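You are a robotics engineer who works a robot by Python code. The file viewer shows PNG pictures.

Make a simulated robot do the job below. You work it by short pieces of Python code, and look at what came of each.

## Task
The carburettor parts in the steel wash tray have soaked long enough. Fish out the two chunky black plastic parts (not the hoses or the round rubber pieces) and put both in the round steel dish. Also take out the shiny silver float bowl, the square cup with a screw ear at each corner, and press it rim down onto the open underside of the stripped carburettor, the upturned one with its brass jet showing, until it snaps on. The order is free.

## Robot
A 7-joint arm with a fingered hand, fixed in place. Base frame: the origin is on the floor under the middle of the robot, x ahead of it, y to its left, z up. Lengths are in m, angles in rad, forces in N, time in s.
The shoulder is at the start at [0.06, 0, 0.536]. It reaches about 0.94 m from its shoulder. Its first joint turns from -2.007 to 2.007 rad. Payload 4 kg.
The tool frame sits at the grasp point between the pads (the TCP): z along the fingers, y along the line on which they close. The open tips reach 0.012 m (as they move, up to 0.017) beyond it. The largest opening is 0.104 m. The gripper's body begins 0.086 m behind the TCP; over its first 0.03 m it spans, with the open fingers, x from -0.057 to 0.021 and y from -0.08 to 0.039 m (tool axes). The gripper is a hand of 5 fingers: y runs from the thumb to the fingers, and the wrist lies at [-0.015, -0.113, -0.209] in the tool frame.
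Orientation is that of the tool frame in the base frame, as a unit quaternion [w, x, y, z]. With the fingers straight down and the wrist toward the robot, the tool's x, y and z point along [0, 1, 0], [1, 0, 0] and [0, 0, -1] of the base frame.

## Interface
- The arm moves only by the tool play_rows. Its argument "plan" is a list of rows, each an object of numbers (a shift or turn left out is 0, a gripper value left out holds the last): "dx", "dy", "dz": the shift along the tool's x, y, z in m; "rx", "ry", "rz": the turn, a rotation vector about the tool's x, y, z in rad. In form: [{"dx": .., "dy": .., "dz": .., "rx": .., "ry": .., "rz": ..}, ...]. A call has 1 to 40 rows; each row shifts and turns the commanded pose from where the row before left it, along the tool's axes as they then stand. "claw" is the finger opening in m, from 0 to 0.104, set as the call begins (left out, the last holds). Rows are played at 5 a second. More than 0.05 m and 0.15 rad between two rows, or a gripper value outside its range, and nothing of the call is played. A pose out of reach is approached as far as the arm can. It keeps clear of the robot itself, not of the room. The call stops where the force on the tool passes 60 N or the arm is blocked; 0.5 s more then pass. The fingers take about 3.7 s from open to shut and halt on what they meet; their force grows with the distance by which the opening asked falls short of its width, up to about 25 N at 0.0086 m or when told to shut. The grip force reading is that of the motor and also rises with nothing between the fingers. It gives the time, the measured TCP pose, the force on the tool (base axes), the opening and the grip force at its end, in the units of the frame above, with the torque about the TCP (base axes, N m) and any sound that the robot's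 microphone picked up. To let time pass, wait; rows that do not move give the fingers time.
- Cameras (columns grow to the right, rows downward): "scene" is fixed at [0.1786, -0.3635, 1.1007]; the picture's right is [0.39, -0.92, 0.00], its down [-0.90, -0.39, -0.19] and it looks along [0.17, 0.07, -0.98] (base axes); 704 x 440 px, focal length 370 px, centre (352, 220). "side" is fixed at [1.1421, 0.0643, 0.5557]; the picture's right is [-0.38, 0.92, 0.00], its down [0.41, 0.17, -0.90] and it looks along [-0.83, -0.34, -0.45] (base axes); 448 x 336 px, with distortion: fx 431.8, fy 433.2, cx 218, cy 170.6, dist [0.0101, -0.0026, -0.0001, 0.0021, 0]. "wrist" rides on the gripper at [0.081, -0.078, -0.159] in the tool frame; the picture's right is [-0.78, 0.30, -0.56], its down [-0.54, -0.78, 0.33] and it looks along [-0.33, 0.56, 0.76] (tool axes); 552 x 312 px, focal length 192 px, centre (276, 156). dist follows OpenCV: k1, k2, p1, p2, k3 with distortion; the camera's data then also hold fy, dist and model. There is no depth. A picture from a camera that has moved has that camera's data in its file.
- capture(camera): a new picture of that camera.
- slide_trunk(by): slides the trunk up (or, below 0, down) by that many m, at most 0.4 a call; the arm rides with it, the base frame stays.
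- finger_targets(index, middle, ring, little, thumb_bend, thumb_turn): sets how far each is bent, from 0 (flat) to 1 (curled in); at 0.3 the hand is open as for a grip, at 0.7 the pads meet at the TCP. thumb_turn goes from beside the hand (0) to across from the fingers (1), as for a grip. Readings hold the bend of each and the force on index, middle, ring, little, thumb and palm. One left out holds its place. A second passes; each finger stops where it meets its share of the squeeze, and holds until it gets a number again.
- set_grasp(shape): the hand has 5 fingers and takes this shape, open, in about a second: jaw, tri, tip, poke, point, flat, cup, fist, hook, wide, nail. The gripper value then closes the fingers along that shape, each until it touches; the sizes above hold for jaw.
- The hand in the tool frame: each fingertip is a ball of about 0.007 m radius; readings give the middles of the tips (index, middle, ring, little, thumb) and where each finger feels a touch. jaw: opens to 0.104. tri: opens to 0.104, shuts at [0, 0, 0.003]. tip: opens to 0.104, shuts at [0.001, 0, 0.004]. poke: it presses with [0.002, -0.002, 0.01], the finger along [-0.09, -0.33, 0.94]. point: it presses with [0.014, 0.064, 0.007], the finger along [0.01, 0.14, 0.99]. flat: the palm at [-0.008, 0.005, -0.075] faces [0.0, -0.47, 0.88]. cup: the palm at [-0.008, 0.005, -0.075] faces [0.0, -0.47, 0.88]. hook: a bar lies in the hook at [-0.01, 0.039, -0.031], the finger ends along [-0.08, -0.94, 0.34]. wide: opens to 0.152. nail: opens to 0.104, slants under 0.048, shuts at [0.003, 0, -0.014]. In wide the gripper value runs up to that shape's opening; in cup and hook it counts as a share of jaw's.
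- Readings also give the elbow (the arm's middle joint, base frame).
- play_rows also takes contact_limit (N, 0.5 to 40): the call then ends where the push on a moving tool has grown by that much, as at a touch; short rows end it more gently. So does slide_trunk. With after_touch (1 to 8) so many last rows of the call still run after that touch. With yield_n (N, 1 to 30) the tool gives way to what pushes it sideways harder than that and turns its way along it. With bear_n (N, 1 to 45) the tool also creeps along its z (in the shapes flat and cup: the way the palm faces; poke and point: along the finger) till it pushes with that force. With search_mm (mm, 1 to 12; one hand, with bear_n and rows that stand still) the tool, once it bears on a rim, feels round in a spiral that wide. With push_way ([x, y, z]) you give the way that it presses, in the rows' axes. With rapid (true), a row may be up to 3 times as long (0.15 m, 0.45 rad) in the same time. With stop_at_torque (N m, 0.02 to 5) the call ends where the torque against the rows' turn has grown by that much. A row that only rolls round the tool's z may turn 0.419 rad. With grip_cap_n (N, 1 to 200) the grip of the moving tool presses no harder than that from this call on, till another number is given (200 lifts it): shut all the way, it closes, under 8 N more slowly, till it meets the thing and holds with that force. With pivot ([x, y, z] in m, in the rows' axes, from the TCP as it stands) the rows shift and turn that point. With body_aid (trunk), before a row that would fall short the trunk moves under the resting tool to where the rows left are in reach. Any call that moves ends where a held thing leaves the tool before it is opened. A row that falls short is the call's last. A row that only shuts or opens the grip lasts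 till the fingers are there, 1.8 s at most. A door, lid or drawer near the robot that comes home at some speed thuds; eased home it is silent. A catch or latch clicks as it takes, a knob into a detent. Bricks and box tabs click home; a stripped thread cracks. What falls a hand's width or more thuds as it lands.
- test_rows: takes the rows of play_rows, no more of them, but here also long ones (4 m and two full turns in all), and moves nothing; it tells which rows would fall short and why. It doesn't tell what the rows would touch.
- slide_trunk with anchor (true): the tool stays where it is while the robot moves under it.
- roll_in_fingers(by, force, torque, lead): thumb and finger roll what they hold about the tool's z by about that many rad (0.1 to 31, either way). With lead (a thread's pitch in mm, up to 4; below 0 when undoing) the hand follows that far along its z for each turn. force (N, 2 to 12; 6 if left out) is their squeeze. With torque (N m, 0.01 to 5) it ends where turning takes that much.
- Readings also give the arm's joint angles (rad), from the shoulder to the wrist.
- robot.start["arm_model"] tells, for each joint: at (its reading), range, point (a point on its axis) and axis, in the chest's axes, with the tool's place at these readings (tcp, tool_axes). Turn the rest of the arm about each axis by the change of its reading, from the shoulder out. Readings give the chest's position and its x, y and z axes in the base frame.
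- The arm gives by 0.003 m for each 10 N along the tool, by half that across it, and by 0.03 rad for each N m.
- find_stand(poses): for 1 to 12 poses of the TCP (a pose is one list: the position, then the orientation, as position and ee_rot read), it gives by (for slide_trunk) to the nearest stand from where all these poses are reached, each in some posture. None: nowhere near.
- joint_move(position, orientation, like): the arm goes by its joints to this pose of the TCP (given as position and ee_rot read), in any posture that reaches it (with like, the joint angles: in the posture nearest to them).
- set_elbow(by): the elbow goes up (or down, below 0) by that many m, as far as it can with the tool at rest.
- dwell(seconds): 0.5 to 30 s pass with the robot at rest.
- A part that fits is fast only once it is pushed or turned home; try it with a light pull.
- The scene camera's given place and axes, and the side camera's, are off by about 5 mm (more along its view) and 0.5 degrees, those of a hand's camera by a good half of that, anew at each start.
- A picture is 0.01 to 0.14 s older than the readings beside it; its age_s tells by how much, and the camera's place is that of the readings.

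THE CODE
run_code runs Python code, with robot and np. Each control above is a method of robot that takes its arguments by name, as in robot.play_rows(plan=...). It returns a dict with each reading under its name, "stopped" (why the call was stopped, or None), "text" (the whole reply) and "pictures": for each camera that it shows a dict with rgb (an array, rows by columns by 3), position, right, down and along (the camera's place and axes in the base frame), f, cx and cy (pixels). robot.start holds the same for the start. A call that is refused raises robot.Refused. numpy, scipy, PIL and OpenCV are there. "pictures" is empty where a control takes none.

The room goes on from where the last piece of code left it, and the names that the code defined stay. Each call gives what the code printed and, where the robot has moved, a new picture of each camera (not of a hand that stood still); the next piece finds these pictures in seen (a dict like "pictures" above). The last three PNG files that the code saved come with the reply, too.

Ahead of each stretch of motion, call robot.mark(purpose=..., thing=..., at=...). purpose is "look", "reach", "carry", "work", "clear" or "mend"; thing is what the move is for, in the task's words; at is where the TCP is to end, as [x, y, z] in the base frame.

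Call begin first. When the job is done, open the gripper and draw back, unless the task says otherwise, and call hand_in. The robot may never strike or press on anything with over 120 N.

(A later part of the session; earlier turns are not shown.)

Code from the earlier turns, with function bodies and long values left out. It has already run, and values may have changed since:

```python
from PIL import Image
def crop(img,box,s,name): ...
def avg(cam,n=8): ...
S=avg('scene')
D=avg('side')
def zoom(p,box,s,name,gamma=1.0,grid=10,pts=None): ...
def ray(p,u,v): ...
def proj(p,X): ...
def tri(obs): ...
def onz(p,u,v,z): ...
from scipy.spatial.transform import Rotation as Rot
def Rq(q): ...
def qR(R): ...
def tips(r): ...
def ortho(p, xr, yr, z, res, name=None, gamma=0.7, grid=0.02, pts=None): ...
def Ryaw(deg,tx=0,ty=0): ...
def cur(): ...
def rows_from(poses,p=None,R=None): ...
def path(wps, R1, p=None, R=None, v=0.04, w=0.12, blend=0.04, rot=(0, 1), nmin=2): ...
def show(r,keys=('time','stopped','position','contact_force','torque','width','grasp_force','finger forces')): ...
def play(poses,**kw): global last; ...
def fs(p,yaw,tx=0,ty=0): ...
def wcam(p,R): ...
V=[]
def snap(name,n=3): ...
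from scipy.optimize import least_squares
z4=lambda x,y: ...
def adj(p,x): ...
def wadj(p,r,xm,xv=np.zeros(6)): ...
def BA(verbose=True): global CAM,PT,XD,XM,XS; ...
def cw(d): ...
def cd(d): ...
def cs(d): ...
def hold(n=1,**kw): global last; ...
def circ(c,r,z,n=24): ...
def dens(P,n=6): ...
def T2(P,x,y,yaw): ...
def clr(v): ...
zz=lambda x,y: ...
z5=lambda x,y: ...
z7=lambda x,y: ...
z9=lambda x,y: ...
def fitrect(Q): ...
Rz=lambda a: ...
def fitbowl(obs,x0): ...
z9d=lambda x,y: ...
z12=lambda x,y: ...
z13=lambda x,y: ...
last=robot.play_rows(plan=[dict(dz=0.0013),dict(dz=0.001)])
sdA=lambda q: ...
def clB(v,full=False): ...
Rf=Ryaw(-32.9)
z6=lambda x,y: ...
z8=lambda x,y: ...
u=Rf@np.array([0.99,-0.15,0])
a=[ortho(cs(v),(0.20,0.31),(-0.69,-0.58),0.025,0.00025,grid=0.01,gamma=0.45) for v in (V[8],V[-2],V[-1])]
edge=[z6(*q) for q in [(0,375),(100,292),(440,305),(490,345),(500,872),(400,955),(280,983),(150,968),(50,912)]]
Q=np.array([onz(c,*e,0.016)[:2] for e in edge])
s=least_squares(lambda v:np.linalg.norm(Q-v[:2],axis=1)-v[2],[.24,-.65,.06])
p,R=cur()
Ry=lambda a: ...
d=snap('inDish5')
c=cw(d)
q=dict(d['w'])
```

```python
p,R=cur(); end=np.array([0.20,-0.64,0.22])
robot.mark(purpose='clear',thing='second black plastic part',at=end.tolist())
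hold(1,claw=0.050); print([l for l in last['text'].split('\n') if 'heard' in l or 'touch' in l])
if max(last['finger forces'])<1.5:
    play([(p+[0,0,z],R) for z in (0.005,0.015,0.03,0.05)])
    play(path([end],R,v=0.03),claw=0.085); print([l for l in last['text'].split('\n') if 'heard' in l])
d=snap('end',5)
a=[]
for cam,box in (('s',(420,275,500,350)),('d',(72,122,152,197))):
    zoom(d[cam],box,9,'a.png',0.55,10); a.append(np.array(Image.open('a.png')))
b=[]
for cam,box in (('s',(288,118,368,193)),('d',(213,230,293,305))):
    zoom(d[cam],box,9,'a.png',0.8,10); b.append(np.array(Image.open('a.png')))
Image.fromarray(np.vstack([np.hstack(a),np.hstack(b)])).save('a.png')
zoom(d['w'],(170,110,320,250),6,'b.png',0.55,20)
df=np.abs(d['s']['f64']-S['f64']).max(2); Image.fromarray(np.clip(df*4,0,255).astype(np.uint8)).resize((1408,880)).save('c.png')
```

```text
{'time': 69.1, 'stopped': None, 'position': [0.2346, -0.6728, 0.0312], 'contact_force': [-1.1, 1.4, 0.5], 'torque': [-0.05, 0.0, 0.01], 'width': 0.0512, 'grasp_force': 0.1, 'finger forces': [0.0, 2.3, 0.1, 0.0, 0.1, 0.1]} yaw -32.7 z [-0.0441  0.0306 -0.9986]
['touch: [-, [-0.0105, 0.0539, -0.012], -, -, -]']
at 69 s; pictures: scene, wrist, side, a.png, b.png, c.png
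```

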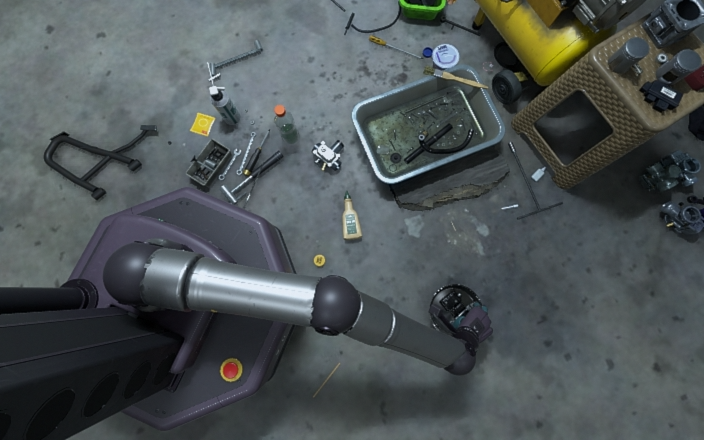

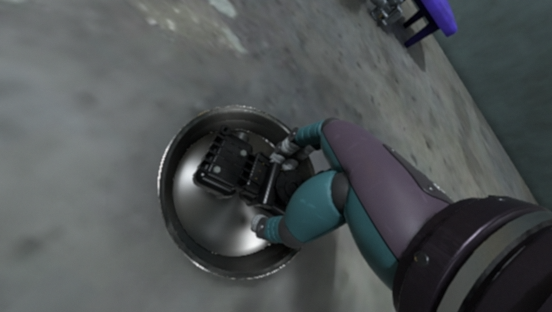

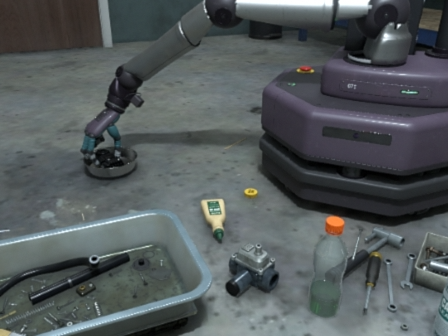

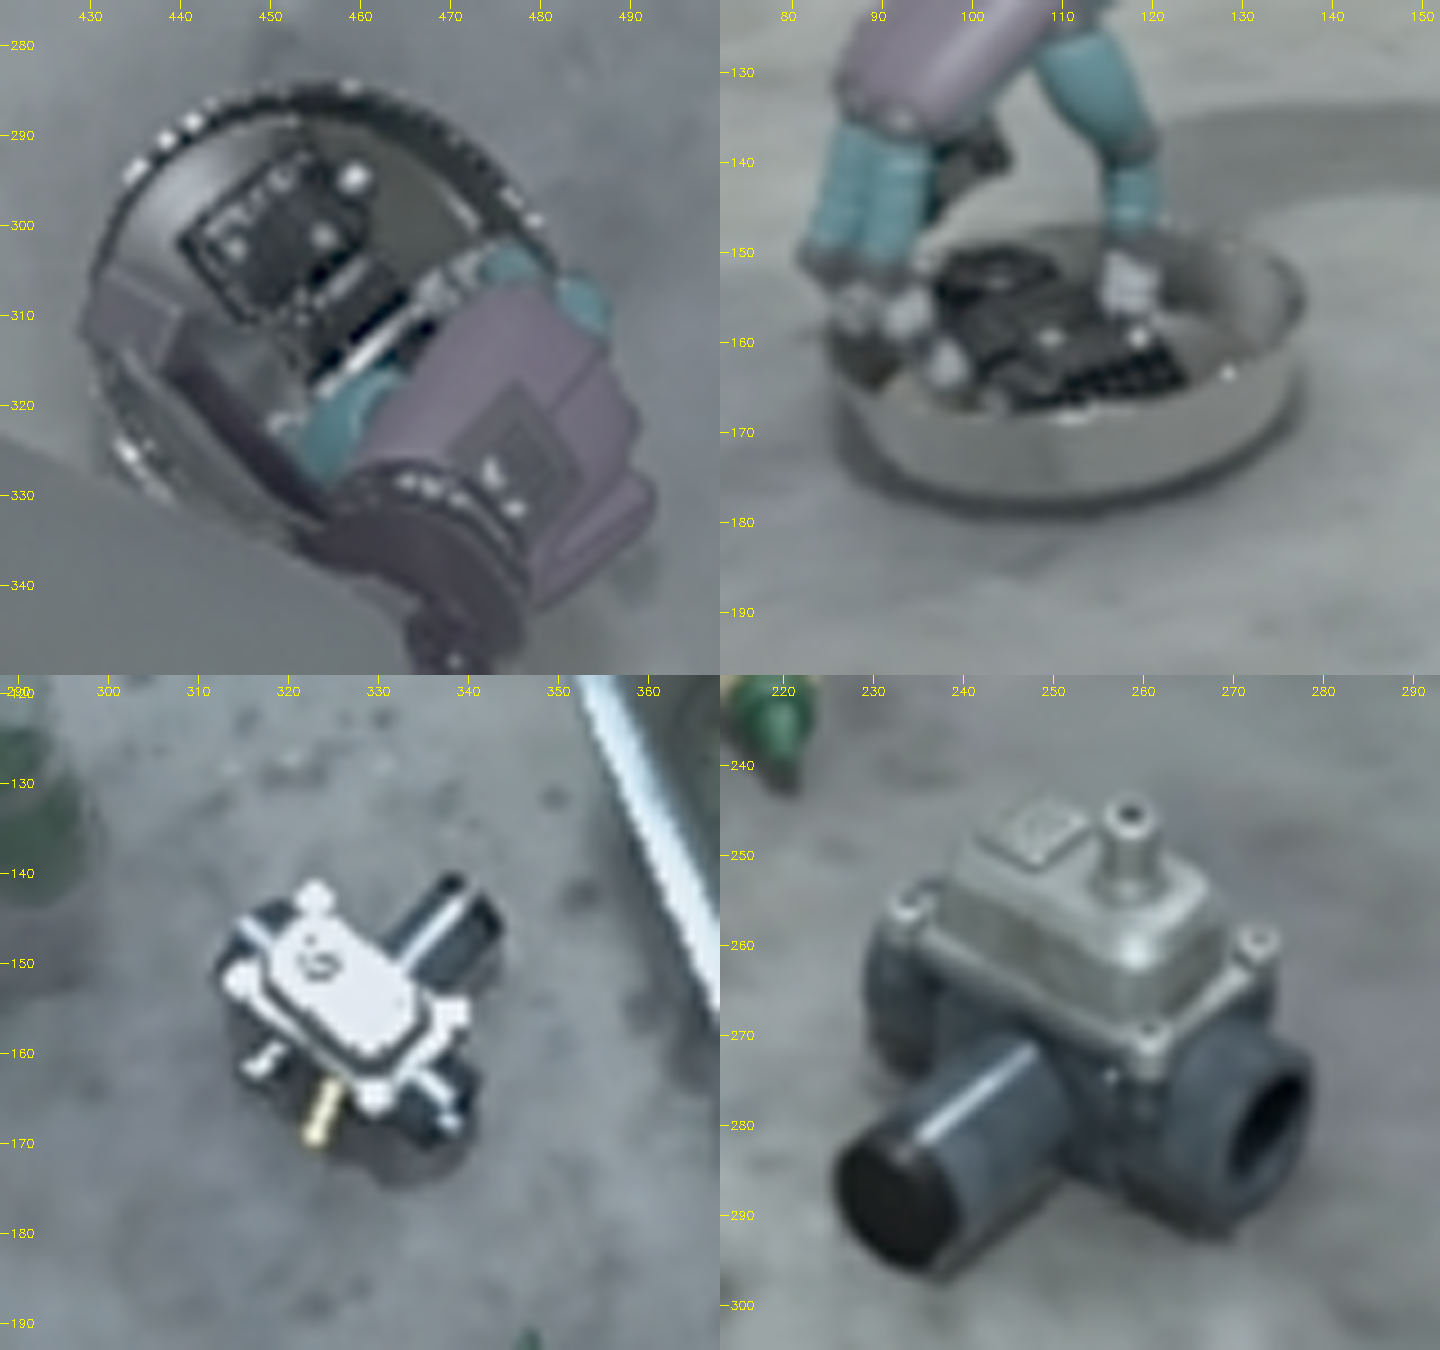

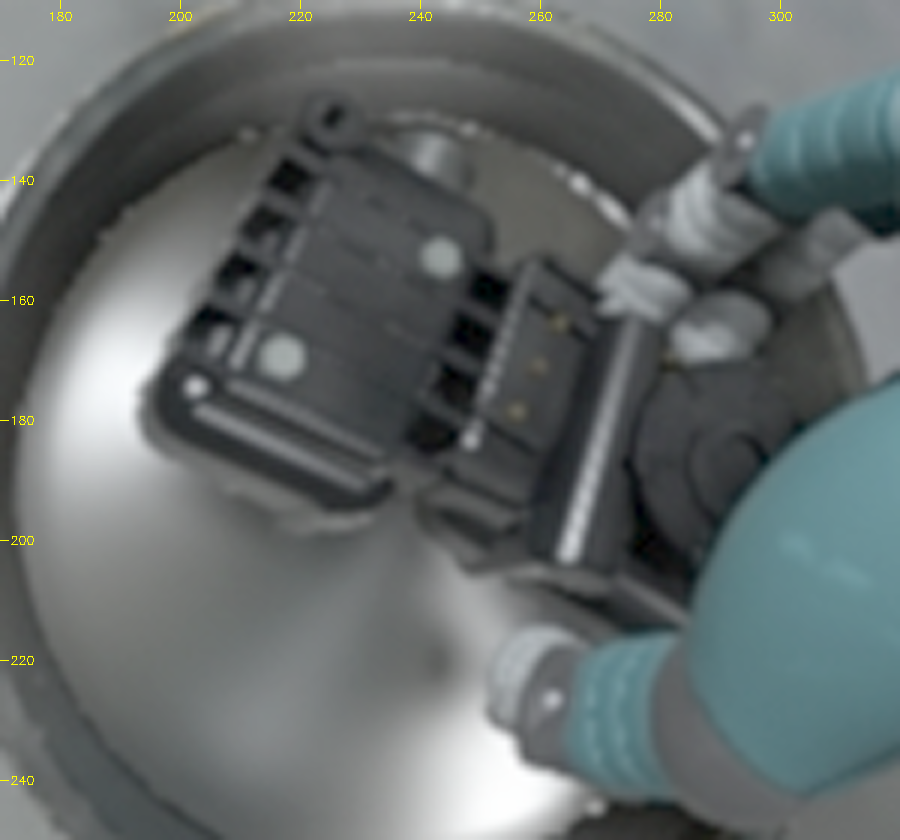

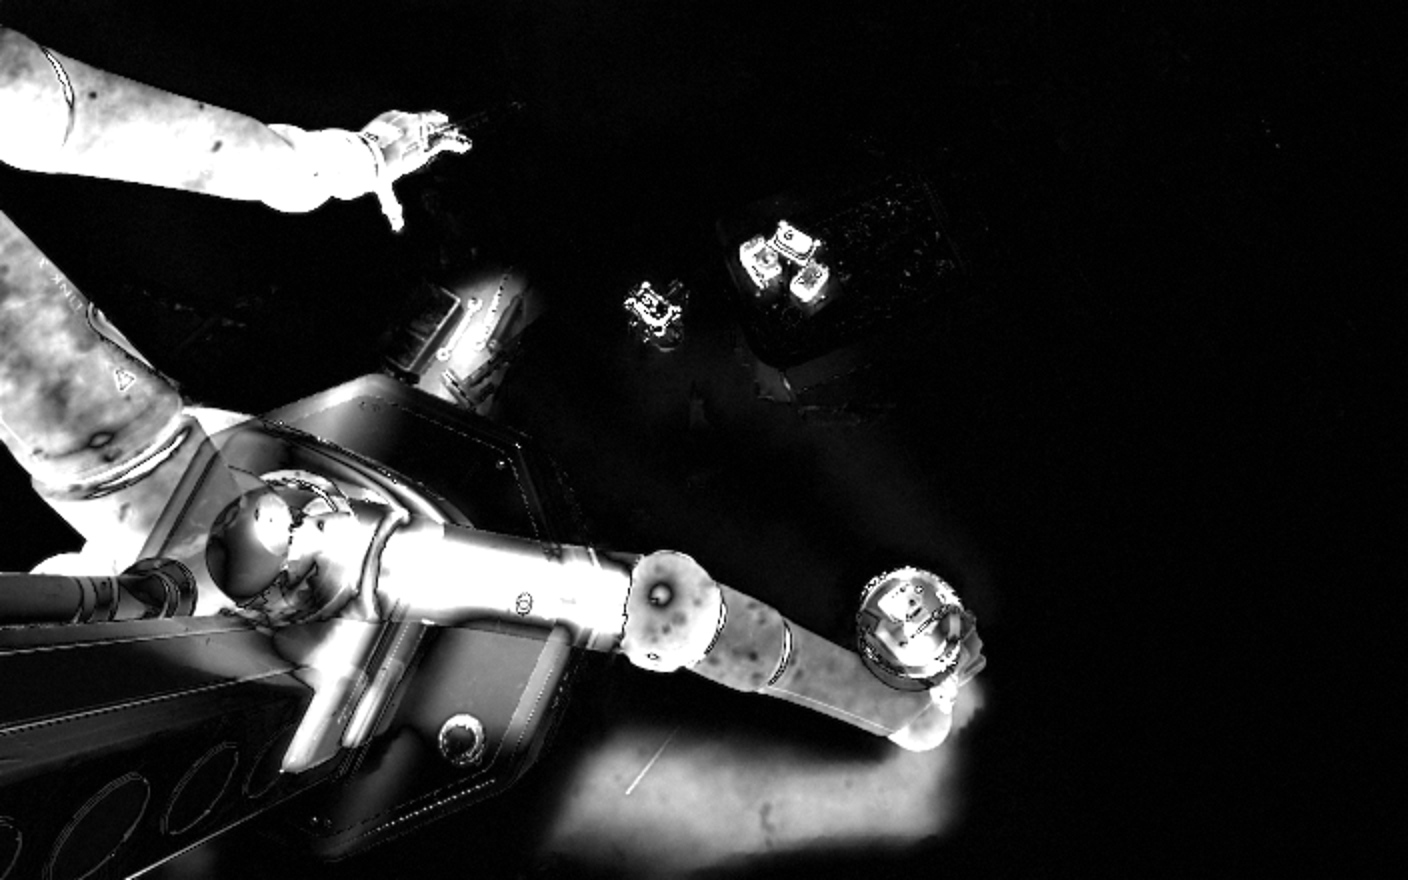

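```python
p,R=cur(); w=-R[:,1]*0.0015
robot.mark(purpose='clear',thing='second black plastic part',at=end.tolist())
play([(p+w+[0,0,z],R) for z in (0.003,0.010,0.025,0.048)])
play(path([end],R,v=0.03),claw=0.085); print([l for l in last['text'].split('\n') if 'heard' in l])
d=snap('end',5)
a=[]
for cam,box in (('s',(420,275,500,350)),('d',(72,122,152,197))):
    zoom(d[cam],box,9,'a.png',0.55,10); a.append(np.array(Image.open('a.png')))
b=[]
for cam,box in ((S,(420,275,500,350)),(D,(72,122,152,197))):
    zoom(cam,box,9,'a.png',0.55,10); b.append(np.array(Image.open('a.png')))
Image.fromarray(np.vstack([np.hstack(a),np.hstack(b)])).save('a.png')
zoom(d['w'],(170,110,320,250),6,'b.png',0.55,20)
```

```text
{'time': 70.5, 'stopped': None, 'position': [0.2326, -0.6719, 0.0817], 'contact_force': [-1.1, -0.7, 0.2], 'torque': [0.0, -0.01, -0.02], 'width': 0.0507, 'grasp_force': 0.2, 'finger forces': [0.0, 0.1, 0.1, 0.0, 0.0, 0.1]} yaw -32.9 z [-0.044   0.0307 -0.9986]
{'time': 72.4, 'stopped': None, 'position': [0.2004, -0.6386, 0.2194], 'contact_force': [0.0, -0.7, 0.3], 'torque': [-0.02, 0.02, -0.01], 'width': 0.0862, 'grasp_force': 0.1, 'finger forces': [0.0, 0.1, 0.1, 0.1, 0.1, 0.0]} yaw -32.9 z [-0.044   0.0307 -0.9986]
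[]
at 72 s; pictures: scene, wrist, side, a.png, b.png
```

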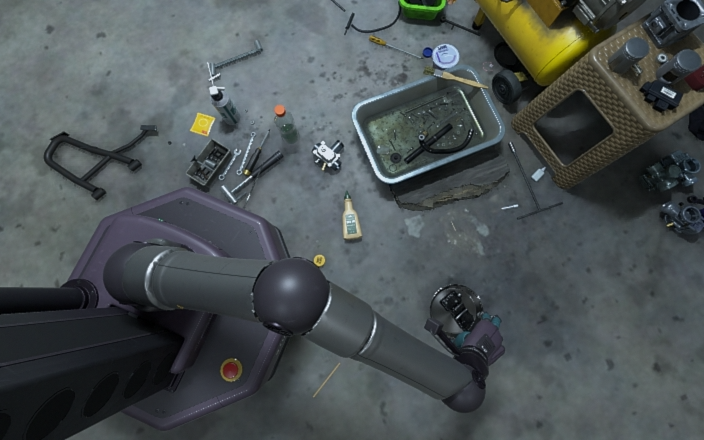

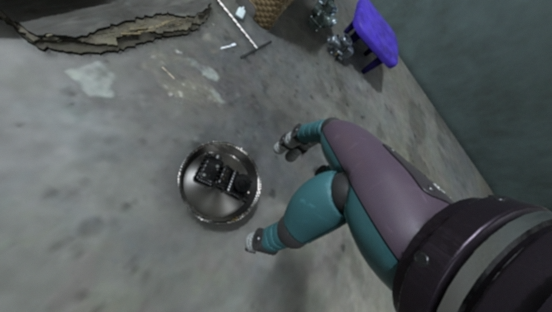

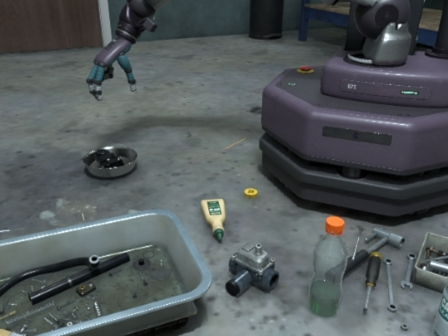

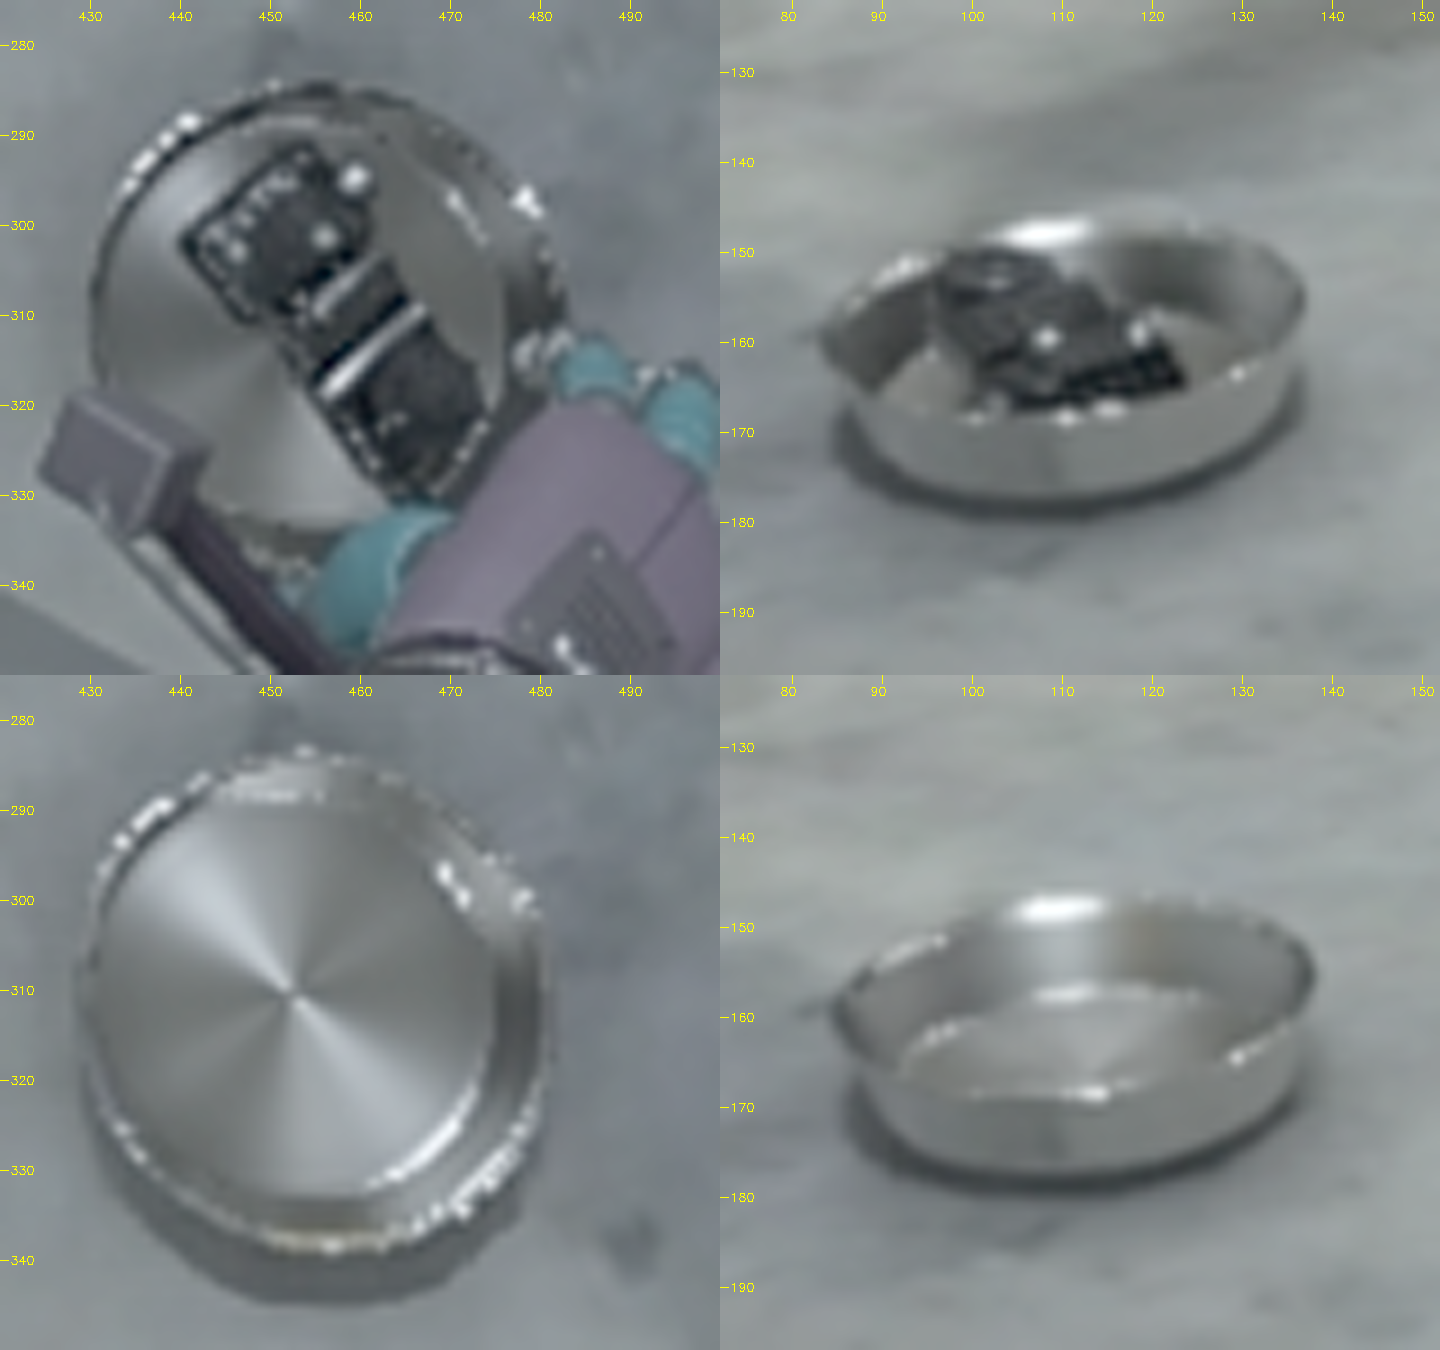

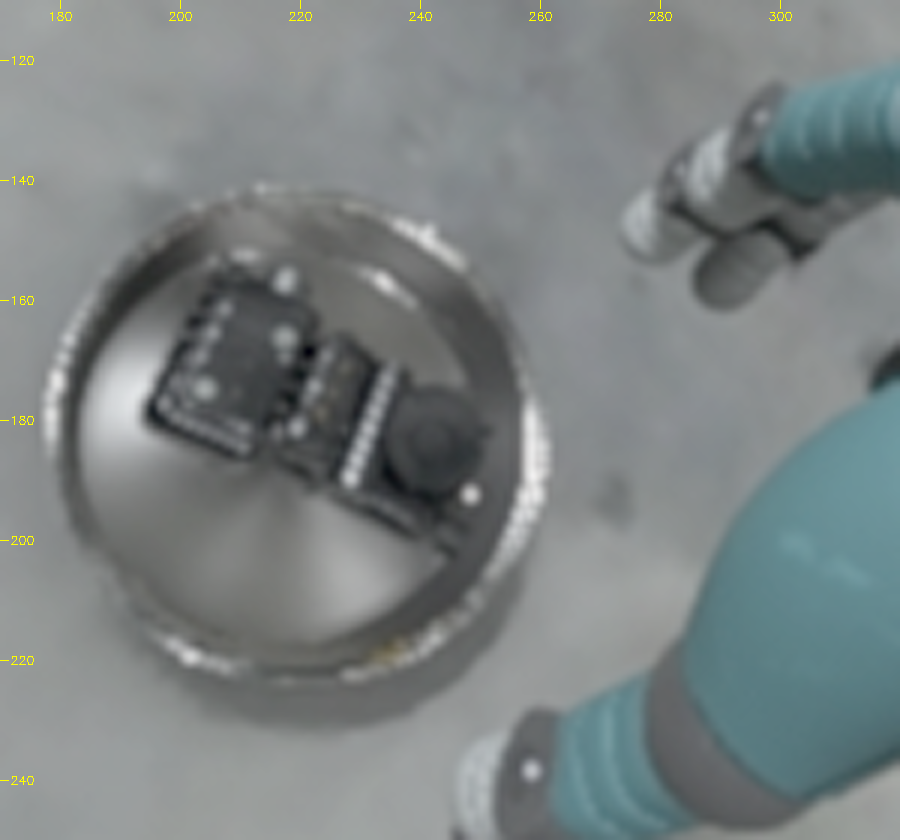

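Request:
hand_in()

```text
Handed in.
```

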